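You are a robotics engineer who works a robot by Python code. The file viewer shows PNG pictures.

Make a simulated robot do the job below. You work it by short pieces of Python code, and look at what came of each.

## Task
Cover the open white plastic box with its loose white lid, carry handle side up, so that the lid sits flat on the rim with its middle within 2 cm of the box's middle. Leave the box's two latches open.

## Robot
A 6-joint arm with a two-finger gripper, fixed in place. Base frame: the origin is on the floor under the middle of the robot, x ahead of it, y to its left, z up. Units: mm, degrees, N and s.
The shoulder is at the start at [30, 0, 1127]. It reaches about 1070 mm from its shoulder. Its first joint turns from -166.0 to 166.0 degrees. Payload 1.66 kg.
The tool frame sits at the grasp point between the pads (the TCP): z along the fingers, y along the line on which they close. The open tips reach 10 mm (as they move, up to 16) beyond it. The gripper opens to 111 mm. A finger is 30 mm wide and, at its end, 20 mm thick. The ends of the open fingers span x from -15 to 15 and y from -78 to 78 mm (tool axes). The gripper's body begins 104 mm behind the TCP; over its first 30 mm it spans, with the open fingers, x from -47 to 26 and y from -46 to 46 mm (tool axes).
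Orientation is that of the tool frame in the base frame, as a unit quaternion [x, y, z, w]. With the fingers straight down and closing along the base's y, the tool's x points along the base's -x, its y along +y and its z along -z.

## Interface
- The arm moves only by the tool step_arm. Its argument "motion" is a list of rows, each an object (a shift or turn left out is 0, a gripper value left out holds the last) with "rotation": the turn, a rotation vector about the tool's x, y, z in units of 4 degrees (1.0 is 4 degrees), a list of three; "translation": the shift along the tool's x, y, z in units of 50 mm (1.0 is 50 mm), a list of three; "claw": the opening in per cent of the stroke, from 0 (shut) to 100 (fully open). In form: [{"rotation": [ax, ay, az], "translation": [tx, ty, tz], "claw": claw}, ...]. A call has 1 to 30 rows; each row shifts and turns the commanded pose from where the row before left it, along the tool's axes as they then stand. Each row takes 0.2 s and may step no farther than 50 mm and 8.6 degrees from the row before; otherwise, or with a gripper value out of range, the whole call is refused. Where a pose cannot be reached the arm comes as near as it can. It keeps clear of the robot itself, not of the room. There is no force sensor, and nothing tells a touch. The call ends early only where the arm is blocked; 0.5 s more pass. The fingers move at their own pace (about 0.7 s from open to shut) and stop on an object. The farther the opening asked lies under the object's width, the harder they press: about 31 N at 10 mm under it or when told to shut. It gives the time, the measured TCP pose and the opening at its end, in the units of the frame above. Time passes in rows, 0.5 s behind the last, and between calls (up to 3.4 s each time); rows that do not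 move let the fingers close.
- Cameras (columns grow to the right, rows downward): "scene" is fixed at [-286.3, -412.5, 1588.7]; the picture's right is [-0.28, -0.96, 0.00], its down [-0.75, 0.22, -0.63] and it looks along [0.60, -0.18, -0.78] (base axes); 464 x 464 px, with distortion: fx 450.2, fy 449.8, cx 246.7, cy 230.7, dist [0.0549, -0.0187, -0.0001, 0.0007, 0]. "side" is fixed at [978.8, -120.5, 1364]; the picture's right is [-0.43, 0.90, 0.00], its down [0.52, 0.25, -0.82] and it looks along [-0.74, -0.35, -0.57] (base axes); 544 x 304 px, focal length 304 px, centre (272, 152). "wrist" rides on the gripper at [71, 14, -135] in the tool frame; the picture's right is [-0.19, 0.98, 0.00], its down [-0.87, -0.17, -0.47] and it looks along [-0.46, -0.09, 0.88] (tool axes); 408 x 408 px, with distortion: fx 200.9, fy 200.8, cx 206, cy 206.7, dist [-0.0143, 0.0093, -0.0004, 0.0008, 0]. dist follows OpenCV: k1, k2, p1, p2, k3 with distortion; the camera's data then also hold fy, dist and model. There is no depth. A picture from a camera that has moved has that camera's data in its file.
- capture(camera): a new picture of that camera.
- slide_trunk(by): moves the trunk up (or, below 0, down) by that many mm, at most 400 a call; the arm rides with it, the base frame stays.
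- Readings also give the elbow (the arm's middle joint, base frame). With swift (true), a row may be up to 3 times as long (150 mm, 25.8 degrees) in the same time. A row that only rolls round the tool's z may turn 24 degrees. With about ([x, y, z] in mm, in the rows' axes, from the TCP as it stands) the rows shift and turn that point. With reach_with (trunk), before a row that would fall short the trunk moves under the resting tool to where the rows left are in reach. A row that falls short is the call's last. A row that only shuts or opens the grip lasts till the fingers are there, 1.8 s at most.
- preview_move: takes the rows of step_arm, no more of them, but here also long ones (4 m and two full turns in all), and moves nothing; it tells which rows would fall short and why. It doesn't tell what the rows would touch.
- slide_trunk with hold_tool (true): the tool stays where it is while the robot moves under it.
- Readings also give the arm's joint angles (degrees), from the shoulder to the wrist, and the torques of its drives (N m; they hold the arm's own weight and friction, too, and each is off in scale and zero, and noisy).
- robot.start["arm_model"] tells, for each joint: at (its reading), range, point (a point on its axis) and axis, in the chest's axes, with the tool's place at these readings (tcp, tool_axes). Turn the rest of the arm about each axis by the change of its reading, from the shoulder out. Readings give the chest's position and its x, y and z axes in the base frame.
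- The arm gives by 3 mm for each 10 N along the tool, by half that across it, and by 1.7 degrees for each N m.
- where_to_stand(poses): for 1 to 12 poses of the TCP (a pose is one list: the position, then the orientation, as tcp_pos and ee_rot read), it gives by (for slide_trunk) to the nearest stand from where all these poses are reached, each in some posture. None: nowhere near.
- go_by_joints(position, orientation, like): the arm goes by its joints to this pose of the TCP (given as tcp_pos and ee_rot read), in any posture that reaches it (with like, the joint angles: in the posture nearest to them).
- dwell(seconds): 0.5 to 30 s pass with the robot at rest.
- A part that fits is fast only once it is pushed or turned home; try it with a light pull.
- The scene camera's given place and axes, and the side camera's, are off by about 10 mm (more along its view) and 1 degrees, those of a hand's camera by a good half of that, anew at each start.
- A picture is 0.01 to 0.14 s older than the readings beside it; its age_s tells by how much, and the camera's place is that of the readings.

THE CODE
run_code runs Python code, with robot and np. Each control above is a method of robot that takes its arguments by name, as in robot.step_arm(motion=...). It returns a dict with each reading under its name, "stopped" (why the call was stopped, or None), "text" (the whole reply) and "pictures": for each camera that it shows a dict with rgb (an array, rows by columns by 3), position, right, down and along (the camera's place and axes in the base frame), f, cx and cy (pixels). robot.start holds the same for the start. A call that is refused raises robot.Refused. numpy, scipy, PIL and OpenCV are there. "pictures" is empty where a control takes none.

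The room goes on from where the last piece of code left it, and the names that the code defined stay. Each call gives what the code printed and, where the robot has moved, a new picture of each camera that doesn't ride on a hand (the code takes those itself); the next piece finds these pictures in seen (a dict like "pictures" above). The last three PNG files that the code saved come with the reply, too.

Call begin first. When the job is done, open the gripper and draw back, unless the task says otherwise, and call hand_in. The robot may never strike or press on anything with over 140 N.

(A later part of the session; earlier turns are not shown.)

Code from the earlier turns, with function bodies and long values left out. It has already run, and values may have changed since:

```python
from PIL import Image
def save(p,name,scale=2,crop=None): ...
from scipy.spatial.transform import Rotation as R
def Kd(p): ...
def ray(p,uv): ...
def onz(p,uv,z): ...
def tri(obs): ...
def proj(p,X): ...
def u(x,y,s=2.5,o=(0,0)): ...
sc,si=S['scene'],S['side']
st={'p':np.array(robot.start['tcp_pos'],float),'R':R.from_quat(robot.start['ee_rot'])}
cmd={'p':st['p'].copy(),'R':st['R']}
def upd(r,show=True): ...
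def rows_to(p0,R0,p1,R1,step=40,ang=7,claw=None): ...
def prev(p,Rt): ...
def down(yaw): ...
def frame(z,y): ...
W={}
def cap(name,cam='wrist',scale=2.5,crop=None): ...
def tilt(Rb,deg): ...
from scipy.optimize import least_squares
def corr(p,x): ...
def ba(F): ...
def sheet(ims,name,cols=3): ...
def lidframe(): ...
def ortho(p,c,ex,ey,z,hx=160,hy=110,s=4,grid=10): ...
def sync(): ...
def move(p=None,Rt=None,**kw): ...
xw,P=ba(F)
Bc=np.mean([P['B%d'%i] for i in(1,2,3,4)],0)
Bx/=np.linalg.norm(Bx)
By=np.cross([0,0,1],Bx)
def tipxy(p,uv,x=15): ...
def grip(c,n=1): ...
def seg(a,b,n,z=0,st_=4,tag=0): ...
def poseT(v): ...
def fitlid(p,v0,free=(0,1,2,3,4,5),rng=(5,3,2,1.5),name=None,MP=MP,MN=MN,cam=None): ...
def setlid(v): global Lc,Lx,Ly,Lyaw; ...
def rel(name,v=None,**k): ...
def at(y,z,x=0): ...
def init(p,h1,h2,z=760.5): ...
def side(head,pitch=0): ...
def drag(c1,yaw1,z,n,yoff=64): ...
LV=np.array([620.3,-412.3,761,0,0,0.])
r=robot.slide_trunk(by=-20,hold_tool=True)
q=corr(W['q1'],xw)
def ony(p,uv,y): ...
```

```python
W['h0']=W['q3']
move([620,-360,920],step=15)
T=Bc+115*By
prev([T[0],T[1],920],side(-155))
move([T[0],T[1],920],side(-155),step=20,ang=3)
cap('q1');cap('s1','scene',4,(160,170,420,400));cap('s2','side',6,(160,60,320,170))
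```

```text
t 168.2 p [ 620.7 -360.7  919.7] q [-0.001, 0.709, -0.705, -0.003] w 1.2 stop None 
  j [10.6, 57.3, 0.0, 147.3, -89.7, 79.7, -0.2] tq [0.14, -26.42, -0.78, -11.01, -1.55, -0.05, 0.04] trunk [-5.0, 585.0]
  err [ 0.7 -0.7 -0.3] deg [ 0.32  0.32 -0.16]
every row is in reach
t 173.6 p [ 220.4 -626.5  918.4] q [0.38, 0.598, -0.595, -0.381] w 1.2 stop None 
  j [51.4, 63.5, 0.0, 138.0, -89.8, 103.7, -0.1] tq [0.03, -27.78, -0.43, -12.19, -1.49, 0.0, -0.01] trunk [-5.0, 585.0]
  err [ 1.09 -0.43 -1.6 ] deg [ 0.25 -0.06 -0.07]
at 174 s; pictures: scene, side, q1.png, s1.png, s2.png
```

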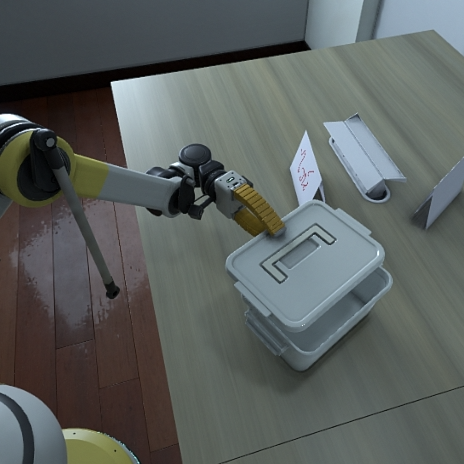

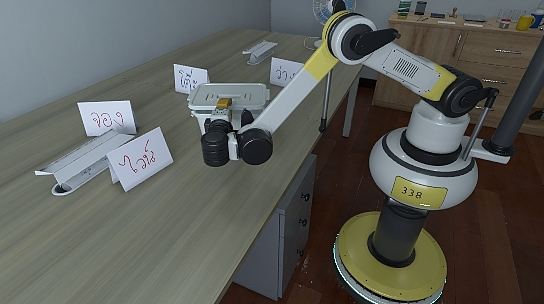

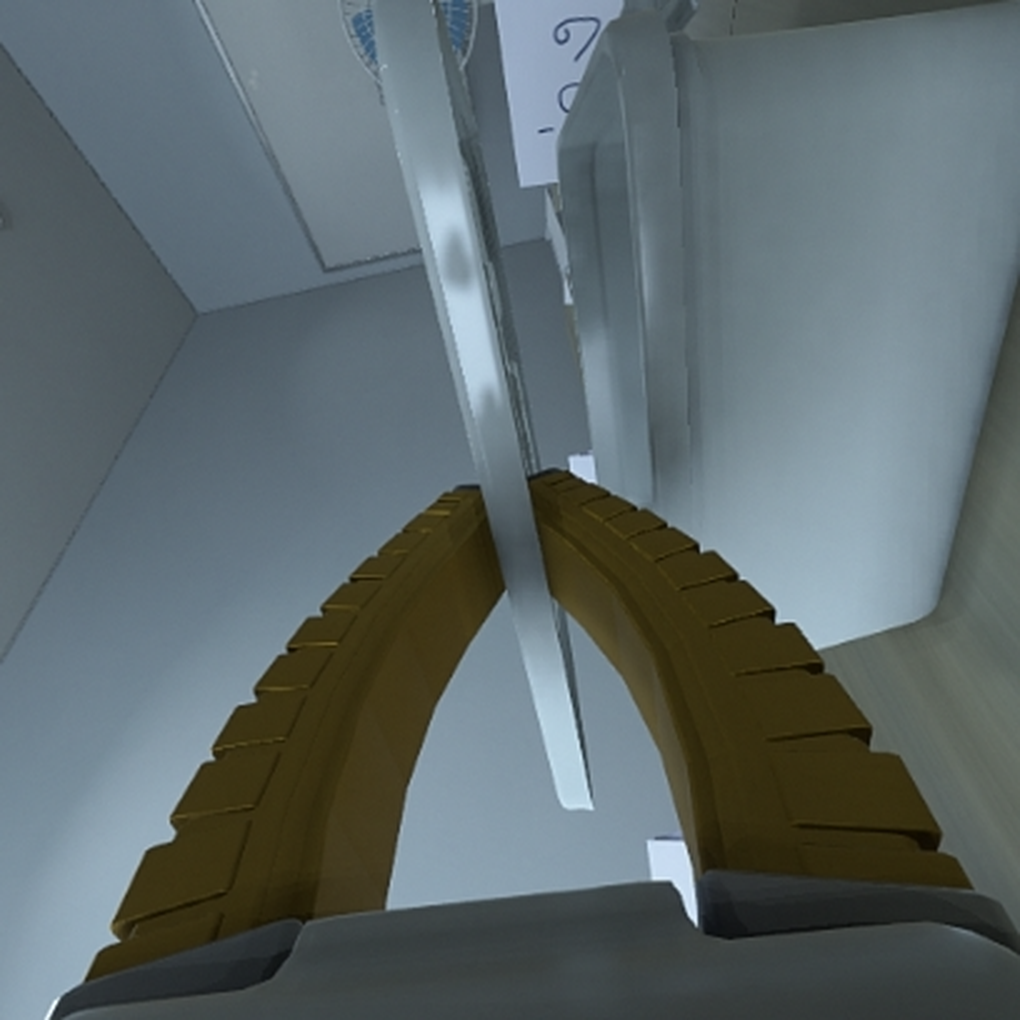

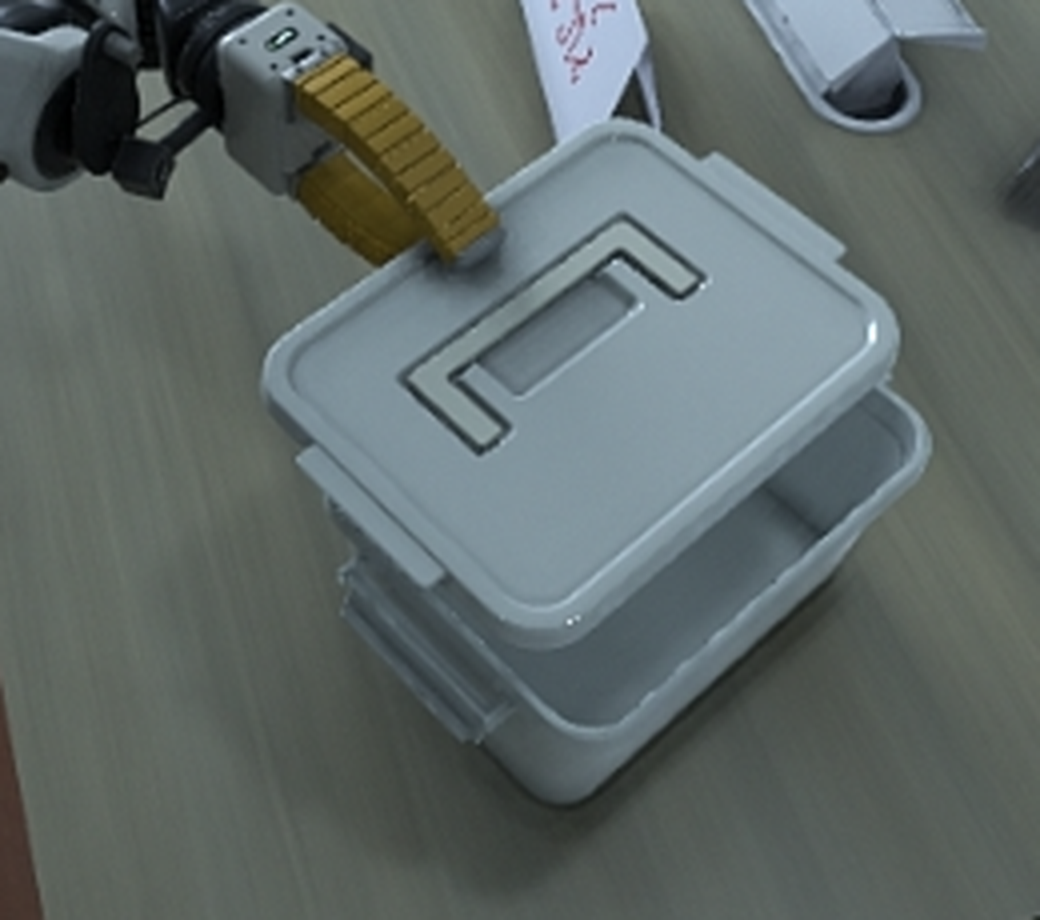

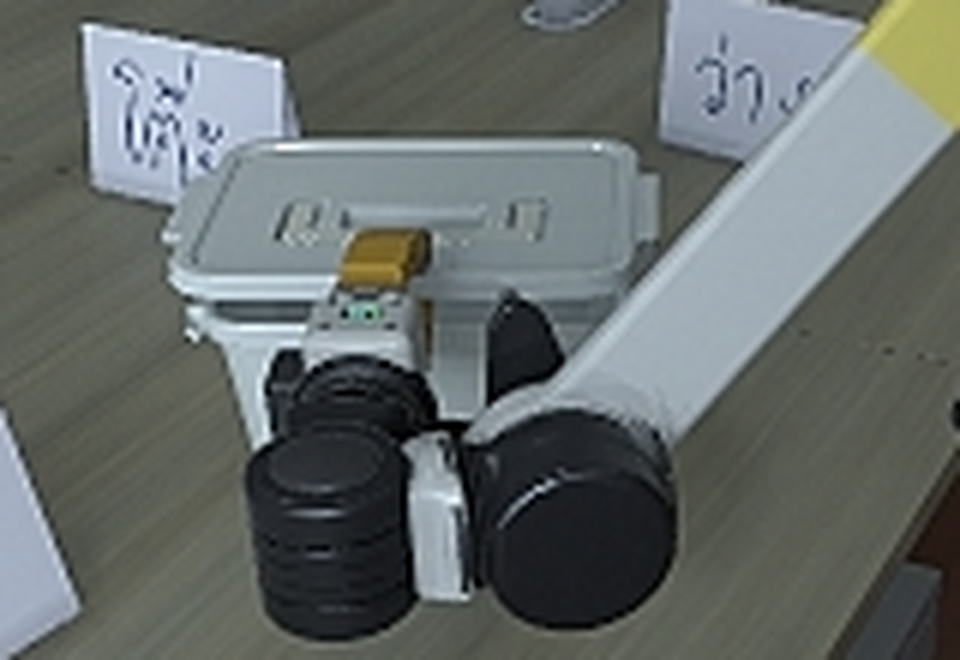

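```python
q=corr(W['q1'],xw)
def onB(p,uv,y):
    o,v=ray(p,uv);t=(y-(o-Bc)@By)/(v@By);X=o+v*t;return np.array([(X-Bc)@Bx,y,X[2]])
for uv,y in[((639,300),91),((651,480),91),((630,150),91),((686,300),93.5),((578,320),-91),((594,470),-91),((562,200),-91),((975,420),70),((1012,270),70)]: print(uv,onB(q,u(*uv),y))
# scene-camera calibration on the start picture
L0=np.mean([fitlid(W[n],[493,-513,760.5,-45.3,0,0],free=(0,1,3))[0] for n in('a1','a2','a3','a4')],0);print('L0',L0)
Rr,t=poseT(L0)
def Lw(x,y,z=0): return Rr.apply([x,y,z])+t
X=[Lw(-71.3,42),Lw(71.3,42),Lw(-71.3,-7),Lw(71.3,-7),Lw(-138,41.6,2),Lw(-138,-41.6,2),Lw(138,41.6,2),Lw(138,-41.6,2),P['B1'],P['B2'],P['B3'],P['B4']]
print(proj(sc,np.array(X)))
save(sc,'z1.png',8,(125,150,265,260));save(sc,'z2.png',7,(230,215,400,380))
```

```text
(639, 300) [-56.52  91.   871.84]
(651, 480) [  1.08  91.   871.86]
(630, 150) [-92.78  91.   871.58]
(686, 300) [-54.36  93.5  859.14]
(578, 320) [-32.36 -91.   870.86]
(594, 470) [ 71.29 -91.   872.27]
(562, 200) [-98.52 -91.   871.78]
(975, 420) [  9.06  70.   748.09]
(1012, 270) [-41.21  70.   748.18]
L0 [ 493.72 -513.38  760.5   -44.82    0.      0.  ]
[[166.58 208.4 ]
 [197.63 172.58]
 [183.4  215.6 ]
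 [213.67 178.86]
 [150.44 226.5 ]
 [179.97 239.69]
 [210.84 156.87]
 [237.78 166.99]
 [247.2  308.1 ]
 [284.29 345.8 ]
 [347.44 229.31]
 [385.44 257.67]]
at 174 s; pictures: z1.png, z2.png
```

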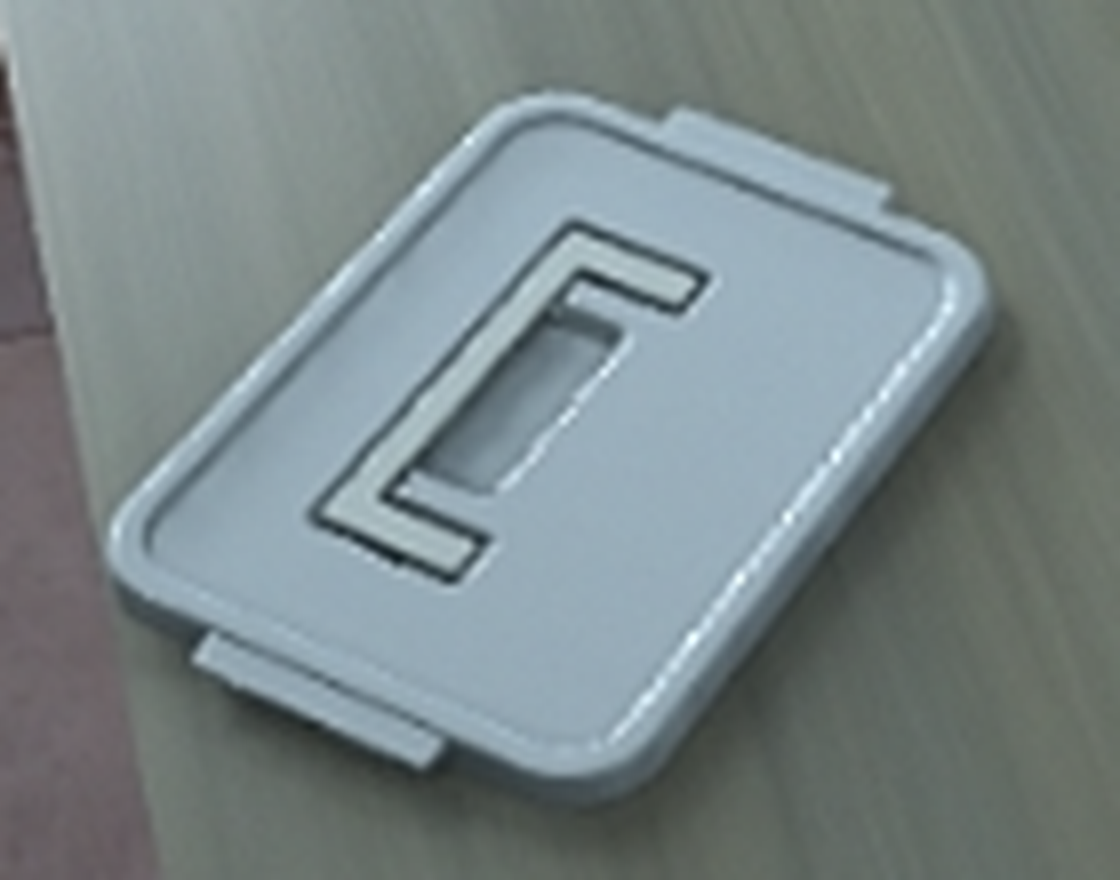

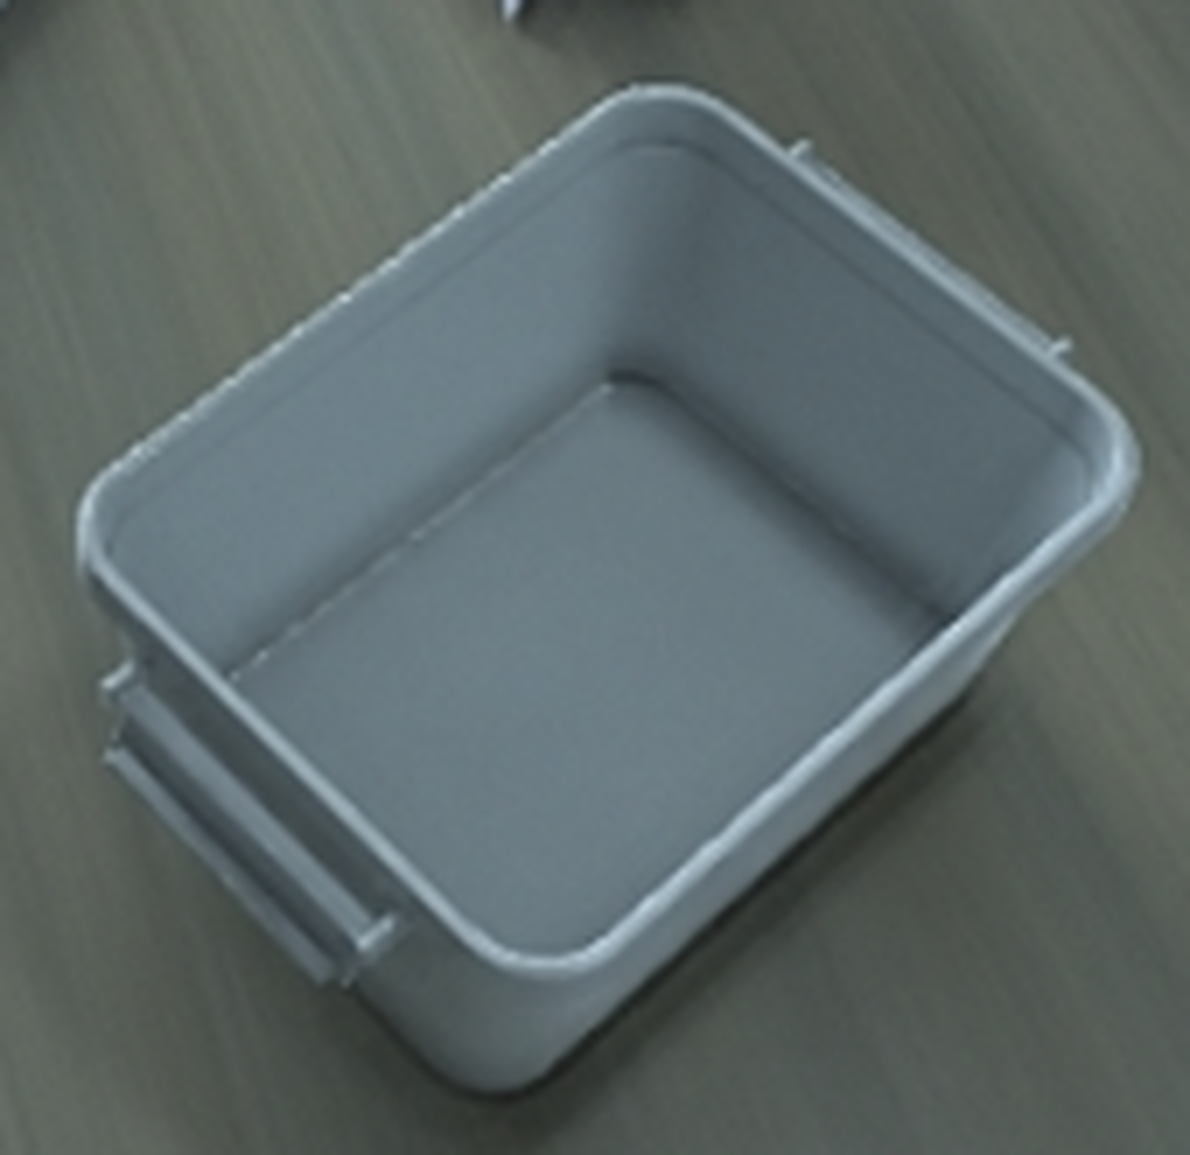

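```python
uv=[u(*a,8,(125,150)) for a in[(324,515),(578,229),(453,573),(702,277),(192,662),(424,769),(678,106),(893,189)]]+[u(*a,7,(230,215)) for a in[(105,686),(363,943),(806,142),(1070,341)]]
def cc(p,x):
    q=dict(p);Rc=np.array([p['right'],p['down'],p['along']]).T;q['position']=p['position']+x[:3]
    q['right'],q['down'],q['along']=(Rc@R.from_rotvec(np.radians(x[3:6])).as_matrix()).T;return q
so=least_squares(lambda x:np.r_[((proj(cc(sc,x),np.array(X))-uv)/.5).ravel(),x[:3]/12,x[3:]/1],np.zeros(6));xs_=so.x;print(xs_,(so.fun[:-6]*.5).reshape(-1,2).T)
def inbox(v): d=np.array(v[:3])-Bc;return 'x %.1f y %.1f z %.1f dyaw %.2f roll %.1f pitch %.1f'%(d@Bx,d@By,v[2],v[3]+65.0,v[4],v[5])
def scfit(v0,free=(0,1,3),name=None):
    p=robot.capture(camera='scene')['pictures']['scene'];f=fitlid(p,v0,free=free,rng=(2.5,1.5,1),cam=cc(p,xs_),name=name);print(inbox(f[0]),f[1:]);return f[0]
c=st['p']-79*By;v0=[c[0],c[1],st['p'][2]+3.5,-65,0,0]
scfit(v0,name='fit.png');scfit(v0,free=(0,1,2,3));scfit(v0,free=(0,1,2,3,4,5))
print('tcp in box',(st['p']-Bc)@Bx,(st['p']-Bc)@By)
```

```text
[-8.49 -0.68 -0.34  1.04  0.1  -0.15] [[-0.07 -0.67  0.5  -0.26  0.21  0.53  0.06 -0.11 -0.04 -0.05 -0.08 -0.06]
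 [-0.08  0.35 -0.16  0.59 -0.58 -0.8   0.27 -0.06  0.01  0.94 -0.17 -0.41]]
x -2.8 y 34.9 z 921.9 dyaw -0.14 roll 0.0 pitch 0.0 (169, 0.28)
x -5.0 y 33.1 z 925.3 dyaw -0.13 roll 0.0 pitch 0.0 (171, 0.22)
x -7.2 y 31.0 z 929.1 dyaw 0.24 roll 1.2 pitch 0.6 (172, 0.17)
tcp in box 0.8504600621705495 115.80417492453647
at 174 s; pictures: fit.png
```

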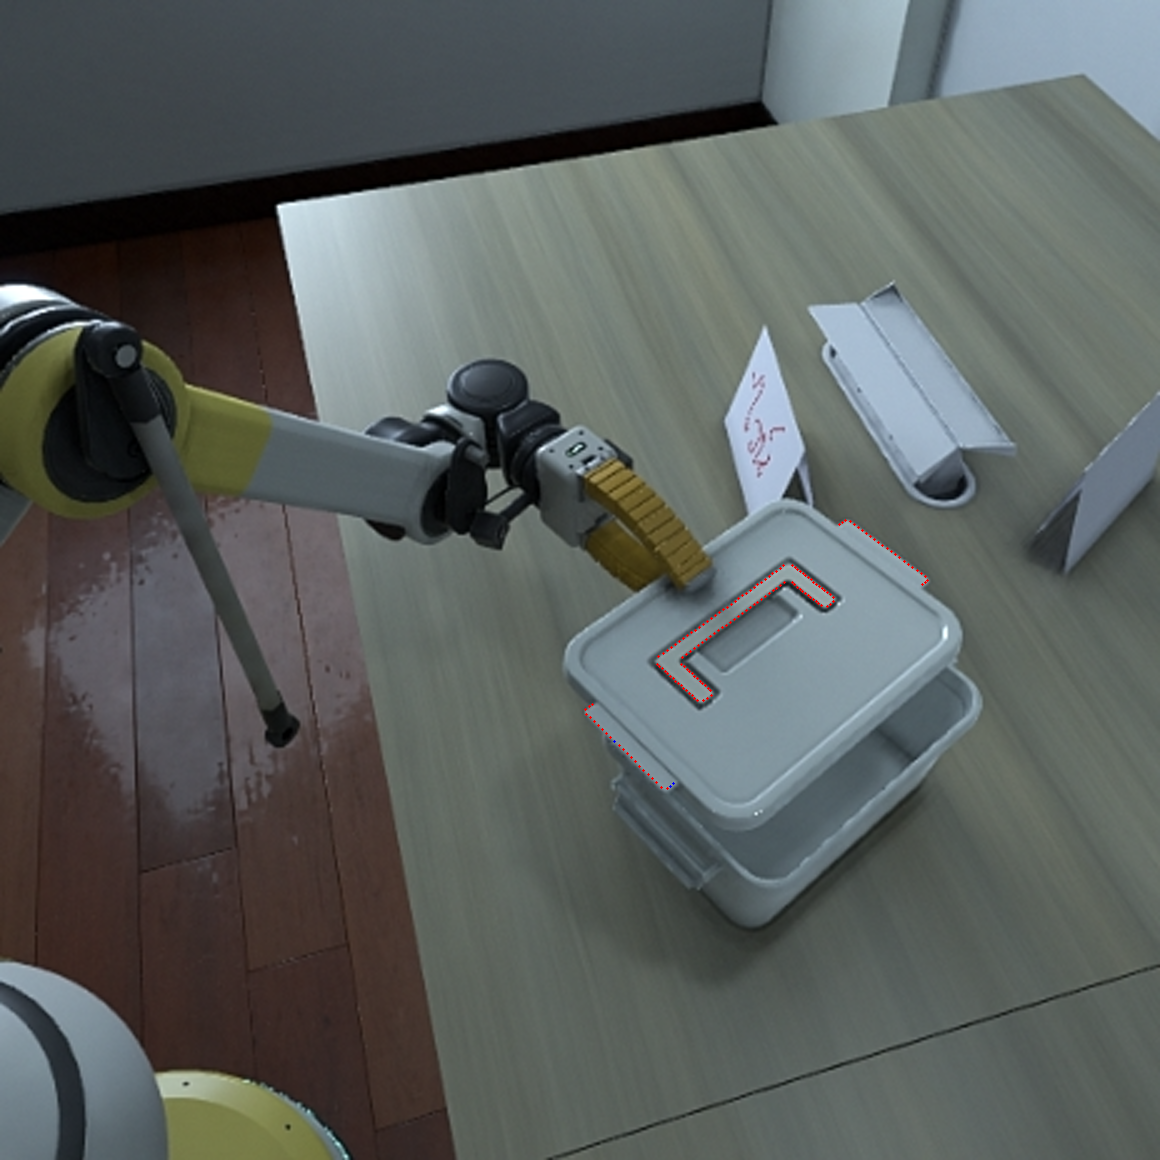

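```python
T=Bc+115*By+1*Bx
move([T[0],T[1],886],side(-155,2),step=8,ang=1)
c=st['p']-79*By;v0=[c[0],c[1],st['p'][2]+6,-65,-1.5,0]
scfit(v0);print('tcp in box',(st['p']-Bc)@Bx,(st['p']-Bc)@By)
cap('q1');cap('s1','scene',4,(160,170,420,400));
```

```text
t 175.1 p [ 219.3 -627.9  885.9] q [-0.374, -0.588, 0.604, 0.387] w 1.2 stop None 
  j [51.4, 68.7, 0.0, 140.8, -91.7, 103.7, -0.7] tq [-0.22, -28.31, -0.8, -12.02, -1.34, 0.01, 0.07] trunk [-5.0, 585.0]
  err [-0.43 -0.92 -0.1 ] deg [ 0.32 -0.23 -0.11]
x -3.0 y 34.0 z 891.9 dyaw -0.13 roll -1.5 pitch 0.0 (172, 0.2)
tcp in box 1.6543873706915904 114.2155588971044
at 175 s; pictures: scene, side, q1.png, s1.png
```

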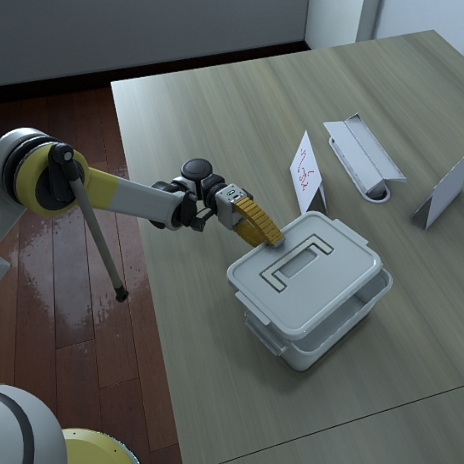

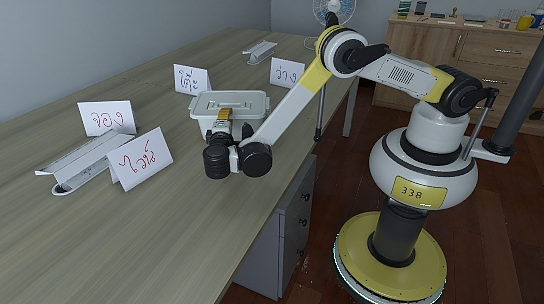

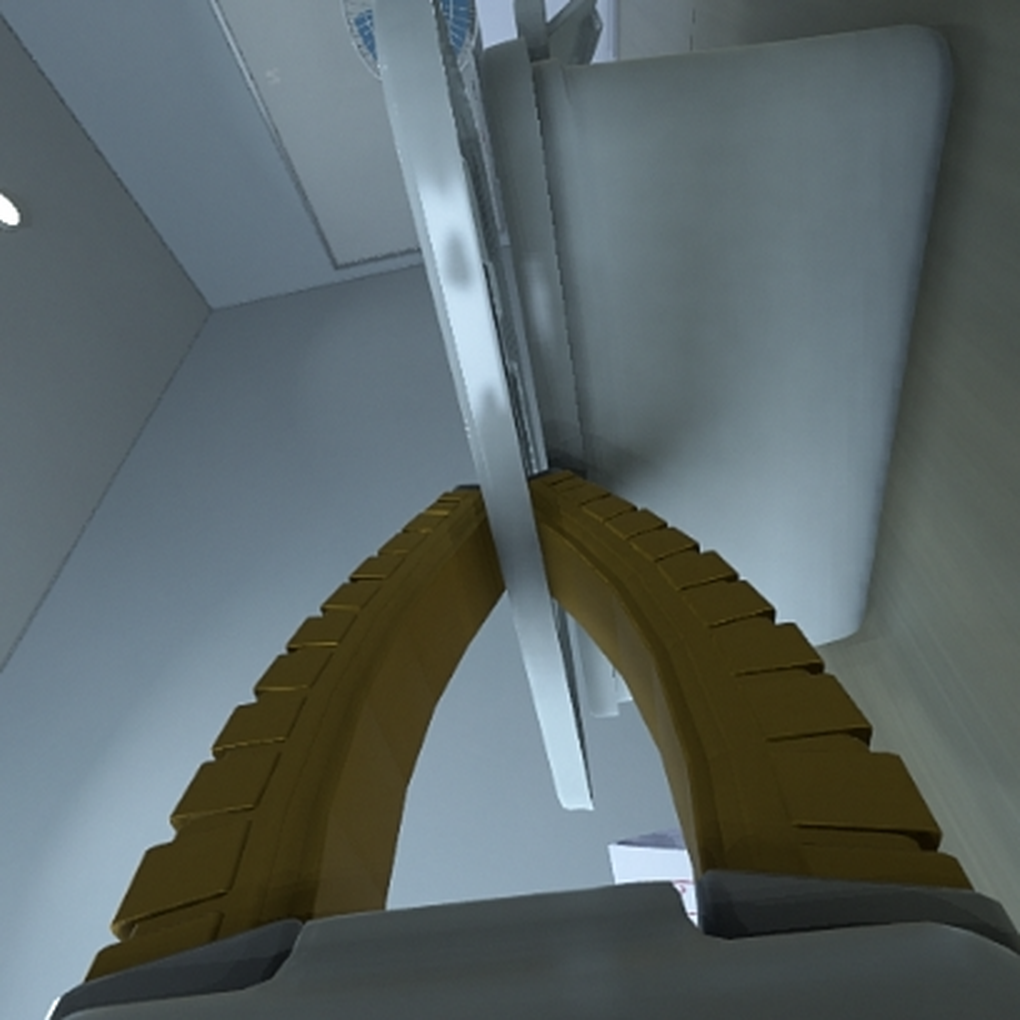

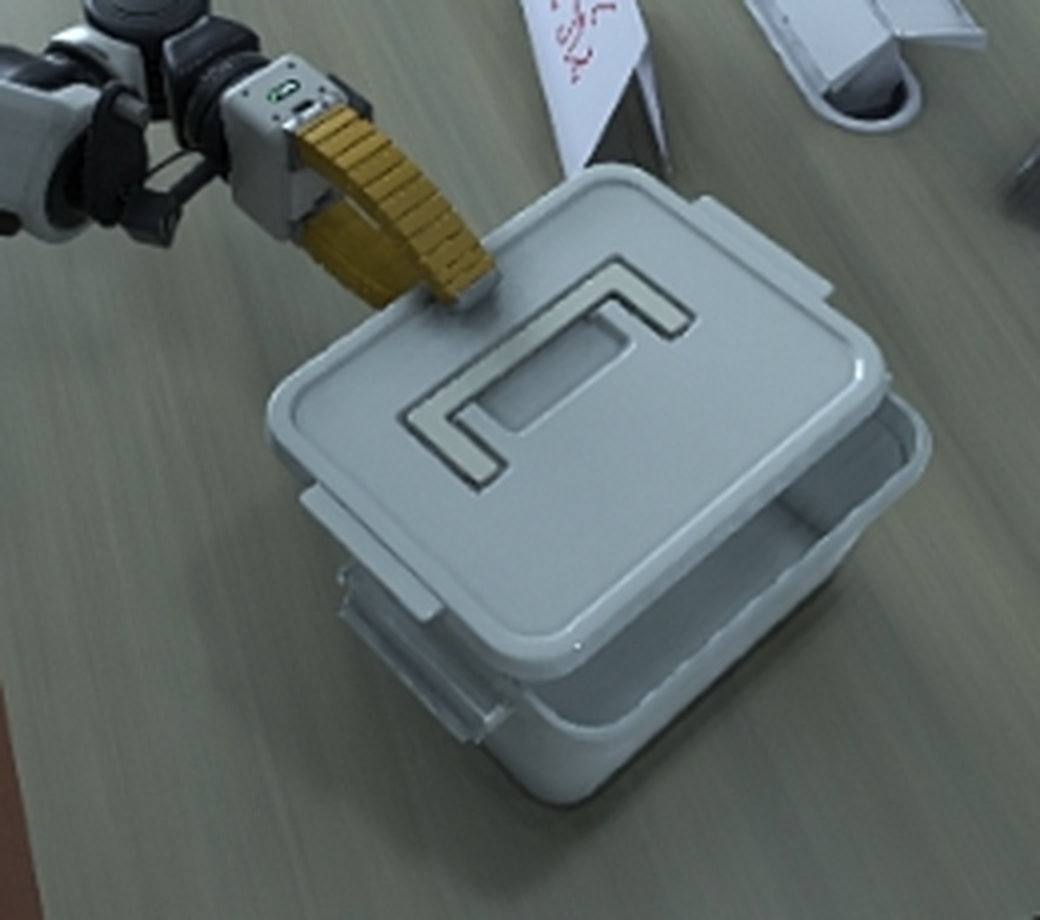

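```python
def tangent_x(p,uv,c,ex,ey,hy,r,sgn):
    # x of the end face of a rounded rectangle whose near corner the ray grazes
    o,v=ray(corr(p,xw),u(*uv));o2=np.array([(o-c)@ex,(o-c)@ey]);d=np.array([v@ex,v@ey]);d/=np.linalg.norm(d)
    n=np.array([d[1],-d[0]]);n*=np.sign(n[0])*sgn
    cy=hy-r;cx=(n@o2-r-n[1]*cy)/n[0];return cx+sgn*r,np.degrees(np.arctan2(d[0],-d[1]))
save(W['q1'],'z1.png',10,(170,0,260,45));save(W['q1'],'z2.png',10,(205,260,275,335));save(W['q2'],'z3.png',10,(205,260,275,335))
p=W['q1']
print('box far',tangent_x(p,(607,716),Bc,Bx,By,93.3,23,1),'near',tangent_x(p,(515,41),Bc,Bx,By,93.3,23,-1))
print('lid far',tangent_x(p,(582,810),Bc,Bx,By,95.5+35.5,25,1))
Image.fromarray(ortho(corr(W['c2'],xw),Bc,Bx,By,870)).save('o1.png')
```

```text
box far (np.float64(124.18783859296911), np.float64(49.56859807723676)) near (np.float64(-122.76206283940923), np.float64(-16.088520417818277))
lid far (np.float64(132.46693978702774), np.float64(57.88720971259387))
at 175 s; pictures: z2.png, z3.png, o1.png
```

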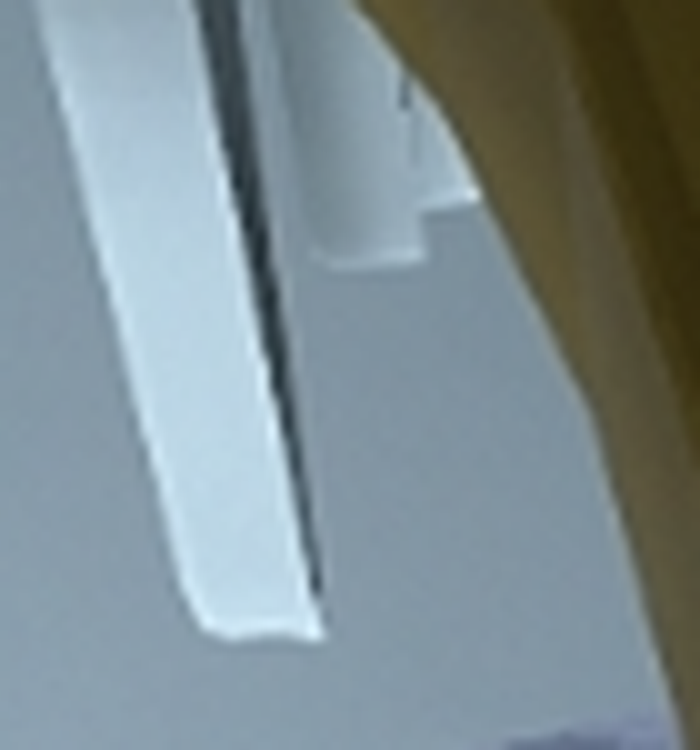

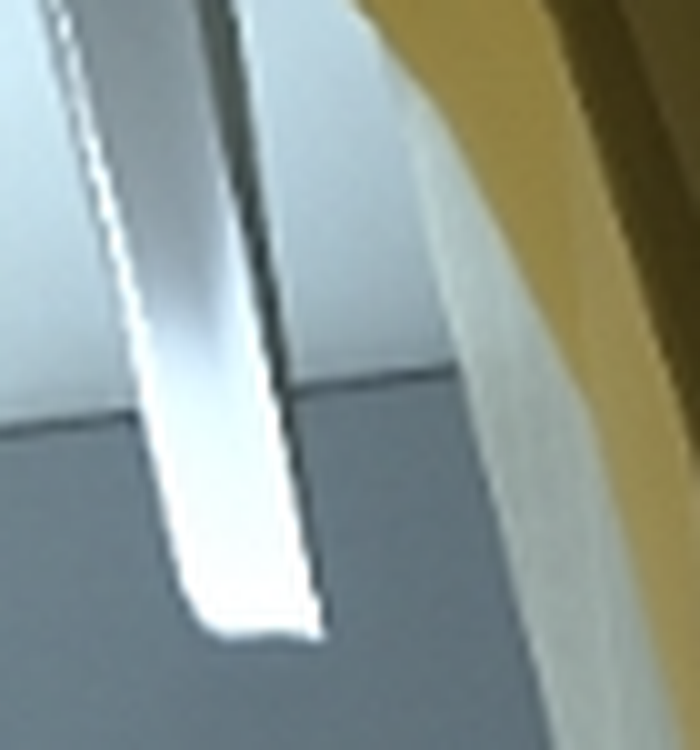

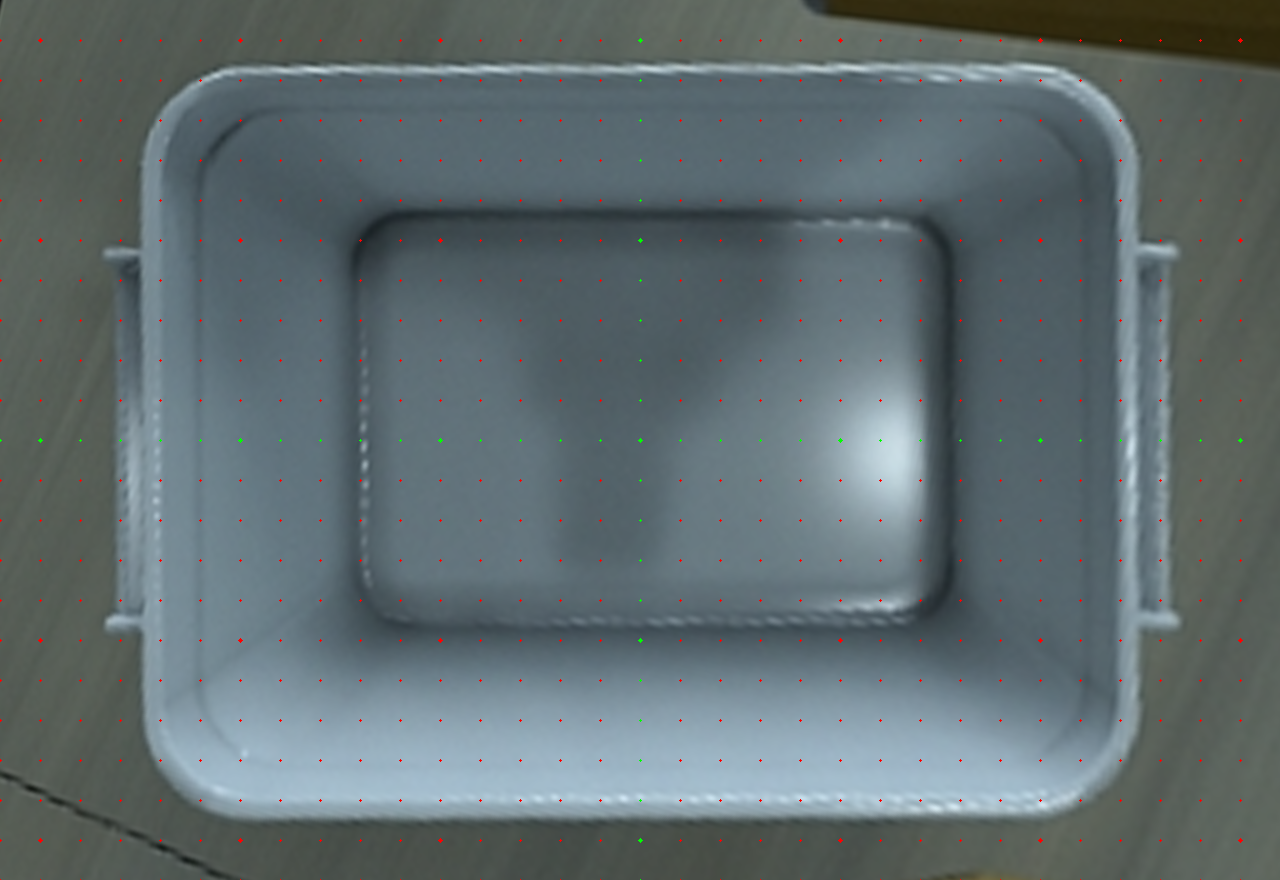

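```python
T=Bc+115*By-0.5*Bx
for z in(880,877,875,873,871.5):
    move([T[0],T[1],z],step=2.5,show=False);print(z,st['p'],st['tq'],np.degrees((st['R']*cmd['R'].inv()).as_rotvec()),st['w'])
    if st['tq'][4]>-0.7: break
cap('q1');cap('s1','scene',4,(160,170,420,400));
```

```text
880 [ 219.5 -625.3  878. ] [-0.48, -28.59, -0.54, -11.87, -1.4, 0.02, 0.03] [ 0.32 -0.23 -0.11] 1.2
877 [ 219.3 -626.6  875.2] [0.2, -28.12, -0.81, -11.41, -1.53, 0.03, 0.0] [ 0.32 -0.23 -0.11] 0.8
875 [ 219.2 -626.5  874.3] [-0.17, -29.27, -0.89, -11.68, -1.37, -0.03, 0.03] [ 0.4  -0.09 -0.12] 0.8
873 [ 218.1 -625.   871.5] [0.76, -28.72, -0.31, -11.12, -0.9, 0.05, 0.0] [ 0.29 -0.12 -0.  ] 0.5
871.5 [ 218.1 -626.2  872. ] [0.11, -27.12, -0.69, -9.4, -0.19, 0.33, 0.01] [ 0.27 -0.   -0.11] 0.5
at 178 s; pictures: scene, side, q1.png, s1.png
```

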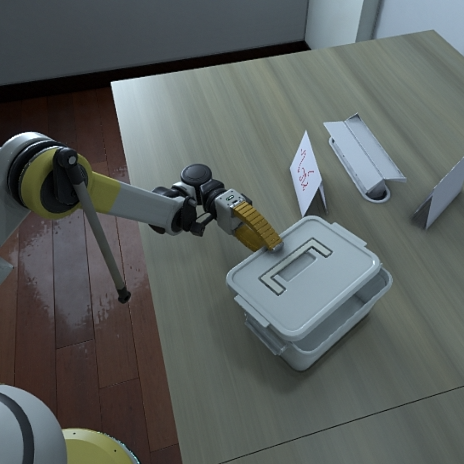

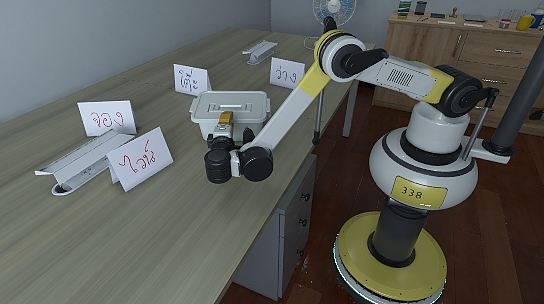

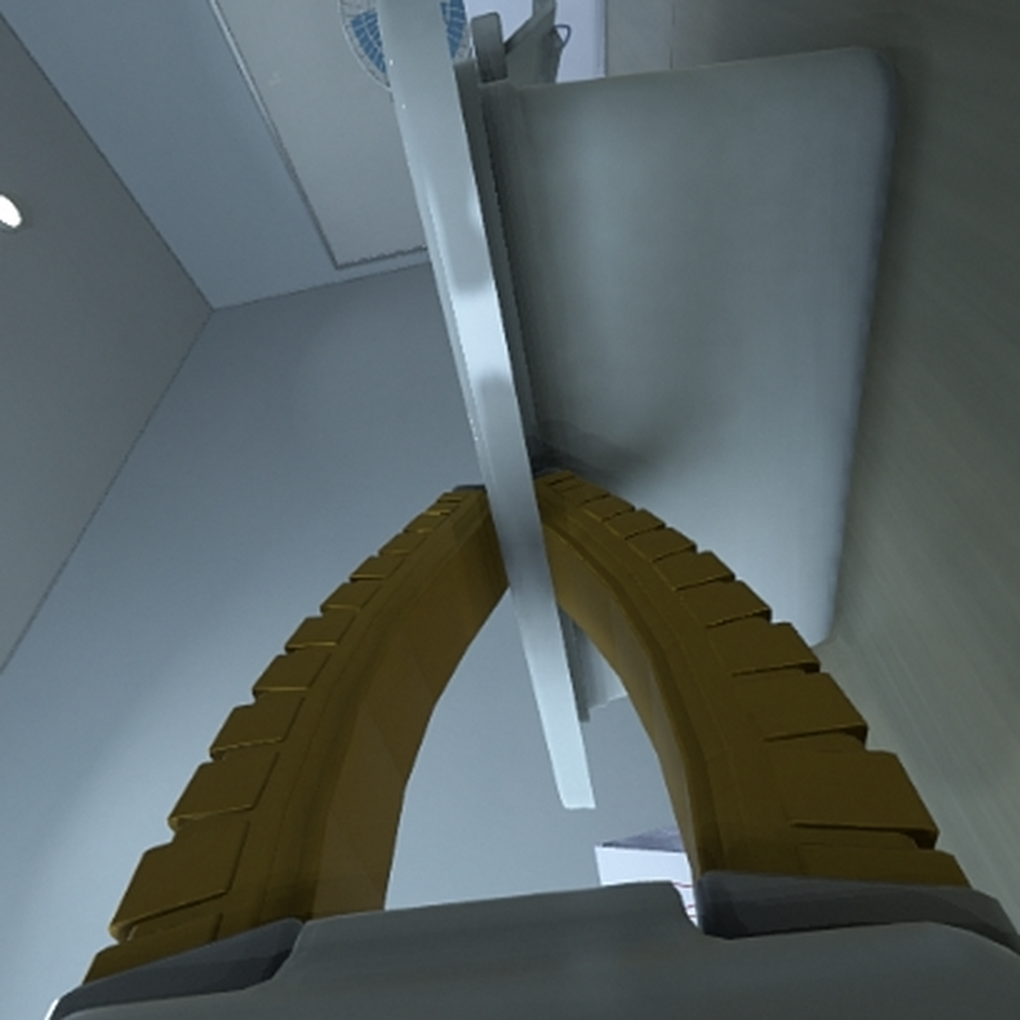

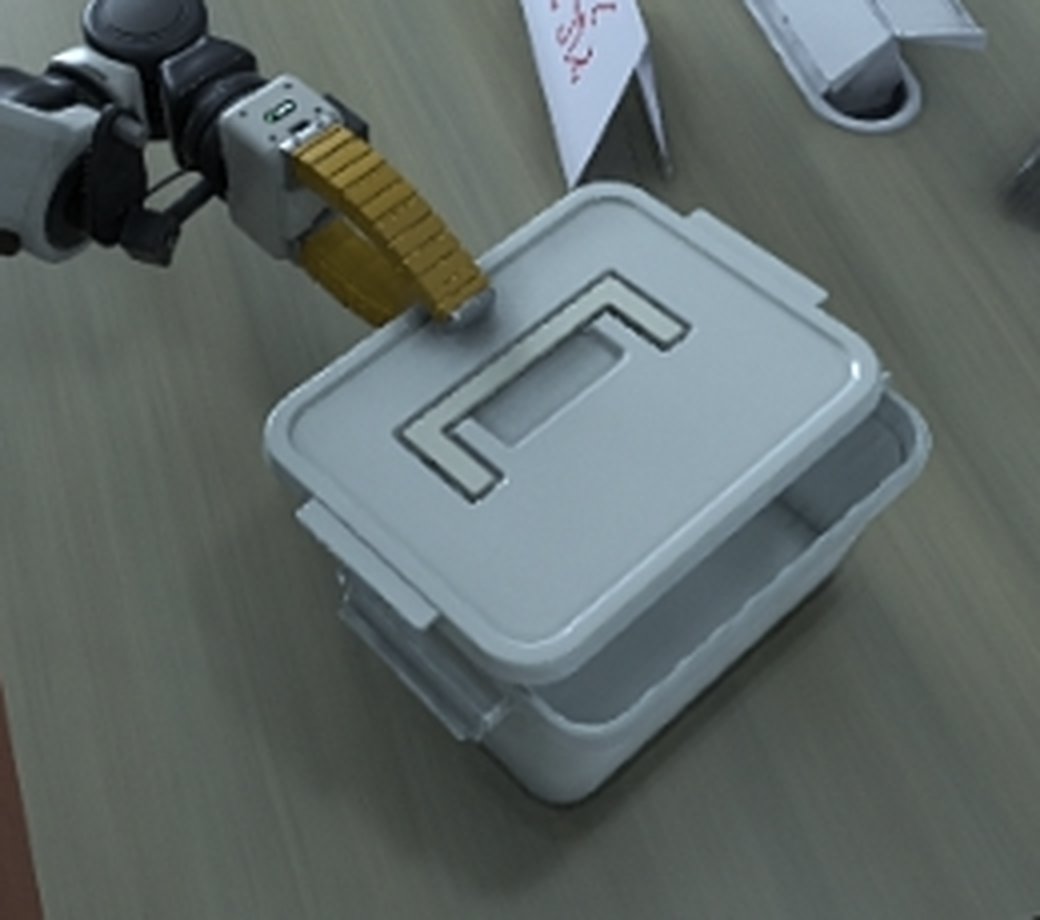

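```python
move([T[0],T[1],873.5],step=2.5,show=False)
grip(10);grip(22);grip(38);cap('q1')
T2=Bc+175*By
move([T2[0],T2[1],873.5],step=10)
cap('q2');cap('s1','scene',4,(160,170,420,400));
```

```text
t 179.8 p [ 217.8 -624.7  872.2] q [-0.373, -0.588, 0.605, 0.387] w 12.2 stop None 
  j [51.4, 70.1, 0.0, 142.0, -91.9, 103.7, -0.6] tq [-0.35, -27.79, -1.16, -10.98, -1.29, -0.07, -0.01] trunk [-5.0, 585.0]
t 180.8 p [ 217.8 -624.7  872.2] q [-0.373, -0.587, 0.606, 0.387] w 25.8 stop None 
  j [51.4, 70.1, 0.0, 142.0, -91.9, 103.6, -0.6] tq [-0.16, -28.03, -0.66, -11.37, -1.24, -0.06, -0.01] trunk [-5.0, 585.0]
t 181.6 p [ 217.8 -624.7  872.2] q [-0.373, -0.587, 0.606, 0.387] w 42.7 stop None 
  j [51.4, 70.1, 0.0, 142.0, -91.9, 103.6, -0.6] tq [-0.02, -28.7, -0.87, -11.23, -1.22, -0.05, 0.06] trunk [-5.0, 585.0]
t 183.4 p [ 273.8 -599.6  872. ] q [-0.373, -0.587, 0.606, 0.387] w 42.7 stop None 
  j [46.4, 71.9, 0.0, 139.1, -92.0, 108.6, -0.8] tq [0.21, -29.04, -0.73, -12.0, -1.23, -0.05, 0.01] trunk [-5.0, 585.0]
  err [ 0.11  1.11 -1.5 ] deg [ 0.16 -0.03 -0.  ]
at 183 s; pictures: scene, side, q1.png, q2.png, s1.png
```

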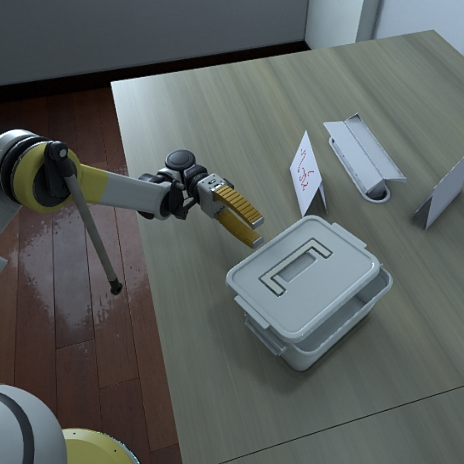

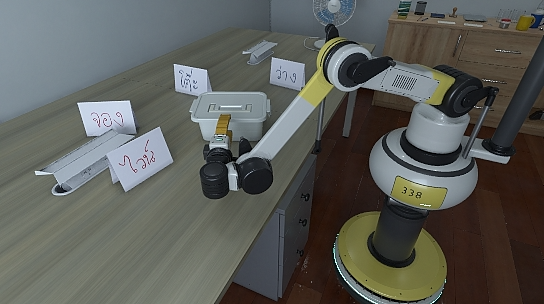

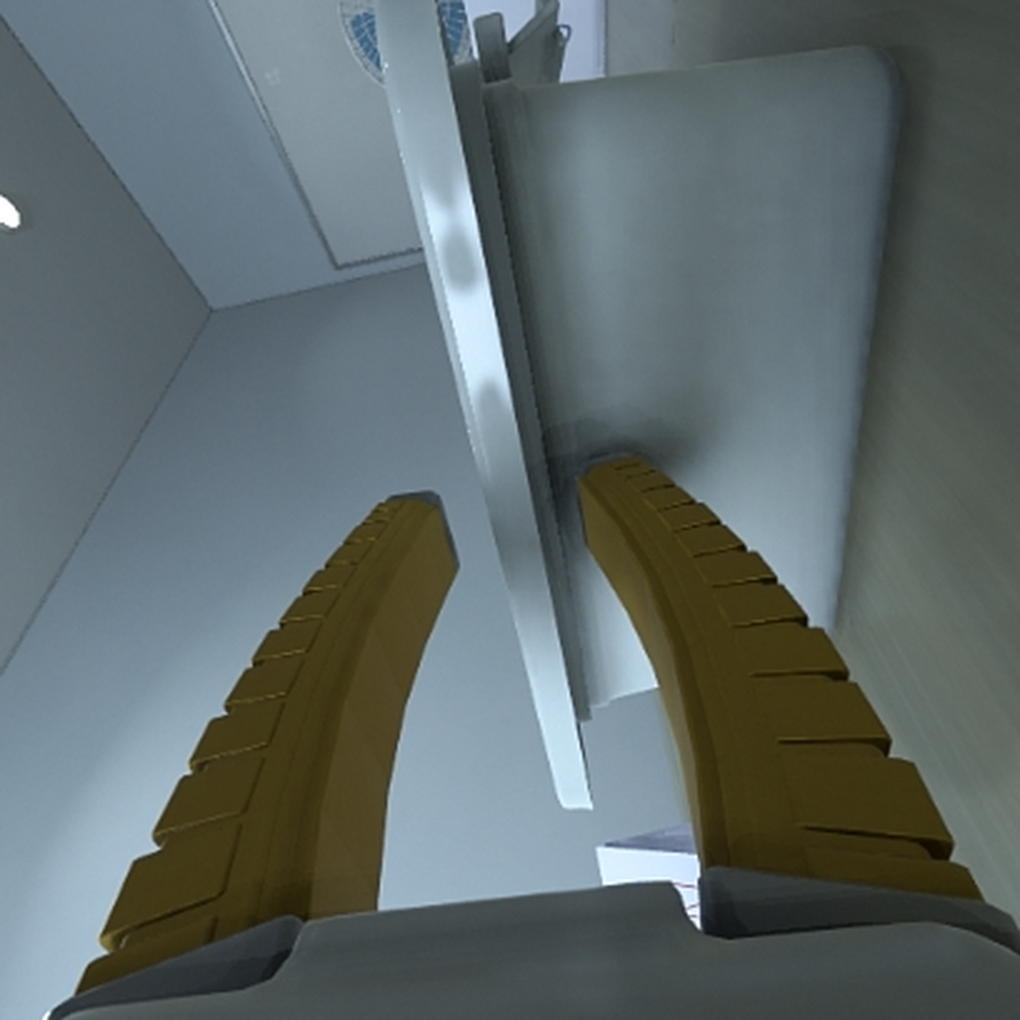

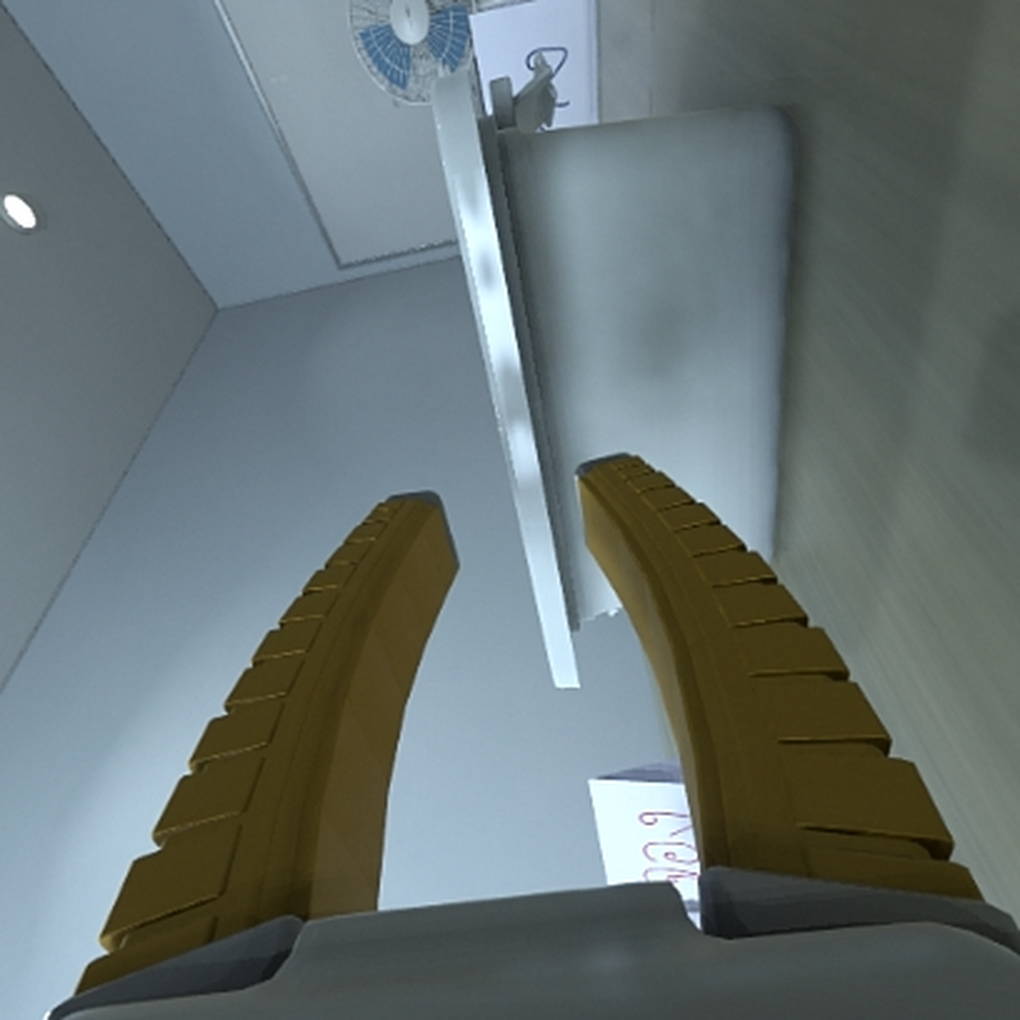

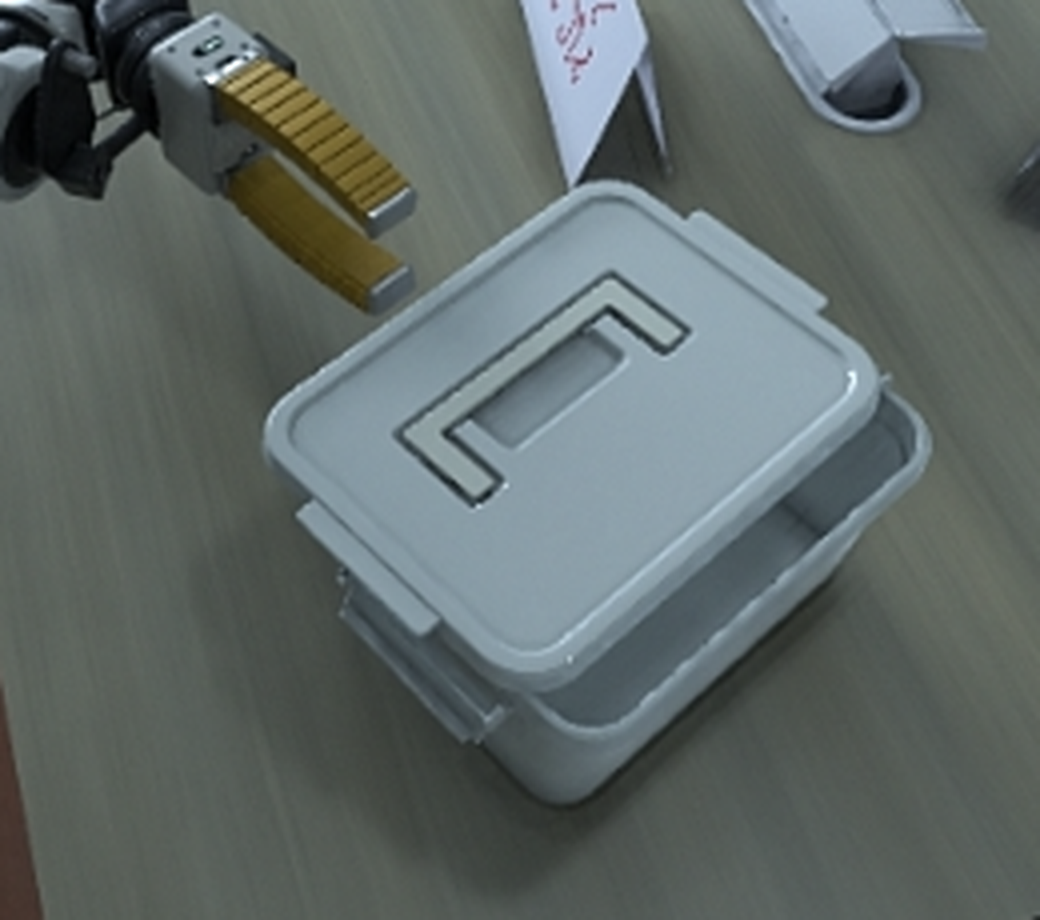

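```python
move([T2[0],T2[1],990],step=25)
T3=Bc+40*By
prev([T3[0],T3[1],980],down(-65))
move([T3[0],T3[1],980],down(-65),claw=68.5)
c=Bc+35*By
v=rel('p1',v=[c[0],c[1],877,-65,-2,0],rng=(7,4,2,1.5),name='fit.png') if False else None
p=cap('p1');f=fitlid(p,[c[0],c[1],877,-65,-2,0],rng=(7,4,2,1.5),name='fit.png');print(inbox(f[0]),f[1:]);LV=f[0]
```

```text
t 184.9 p [ 271.8 -600.7  989.6] q [-0.372, -0.588, 0.605, 0.387] w 42.7 stop None 
  j [46.5, 58.3, 0.0, 130.3, -91.8, 108.5, -0.7] tq [-0.13, -27.64, -0.79, -12.98, -1.32, -0.07, -0.03] trunk [-5.0, 585.0]
  err [-1.89  0.01 -0.4 ] deg [ 0.34 -0.05  0.07]
every row is in reach
t 188.1 p [ 151.6 -659.1  979.9] q [0.538, 0.843, 0.001, 0.0] w 76.3 stop None 
  j [79.6, 38.3, 0.0, 102.3, 0.0, 90.0, -14.4] tq [-0.34, -25.16, -0.91, -17.27, -0.16, -0.07, 0.09] trunk [-5.0, 585.0]
  err [ 0.26 -1.33 -0.1 ] deg [ 0.1  -0.06 -0.09]
x -1.7 y 37.2 z 878.9 dyaw 0.28 roll -2.8 pitch 0.2 (172, 0.24)
at 188 s; pictures: scene, side, p1.png, fit.png
```

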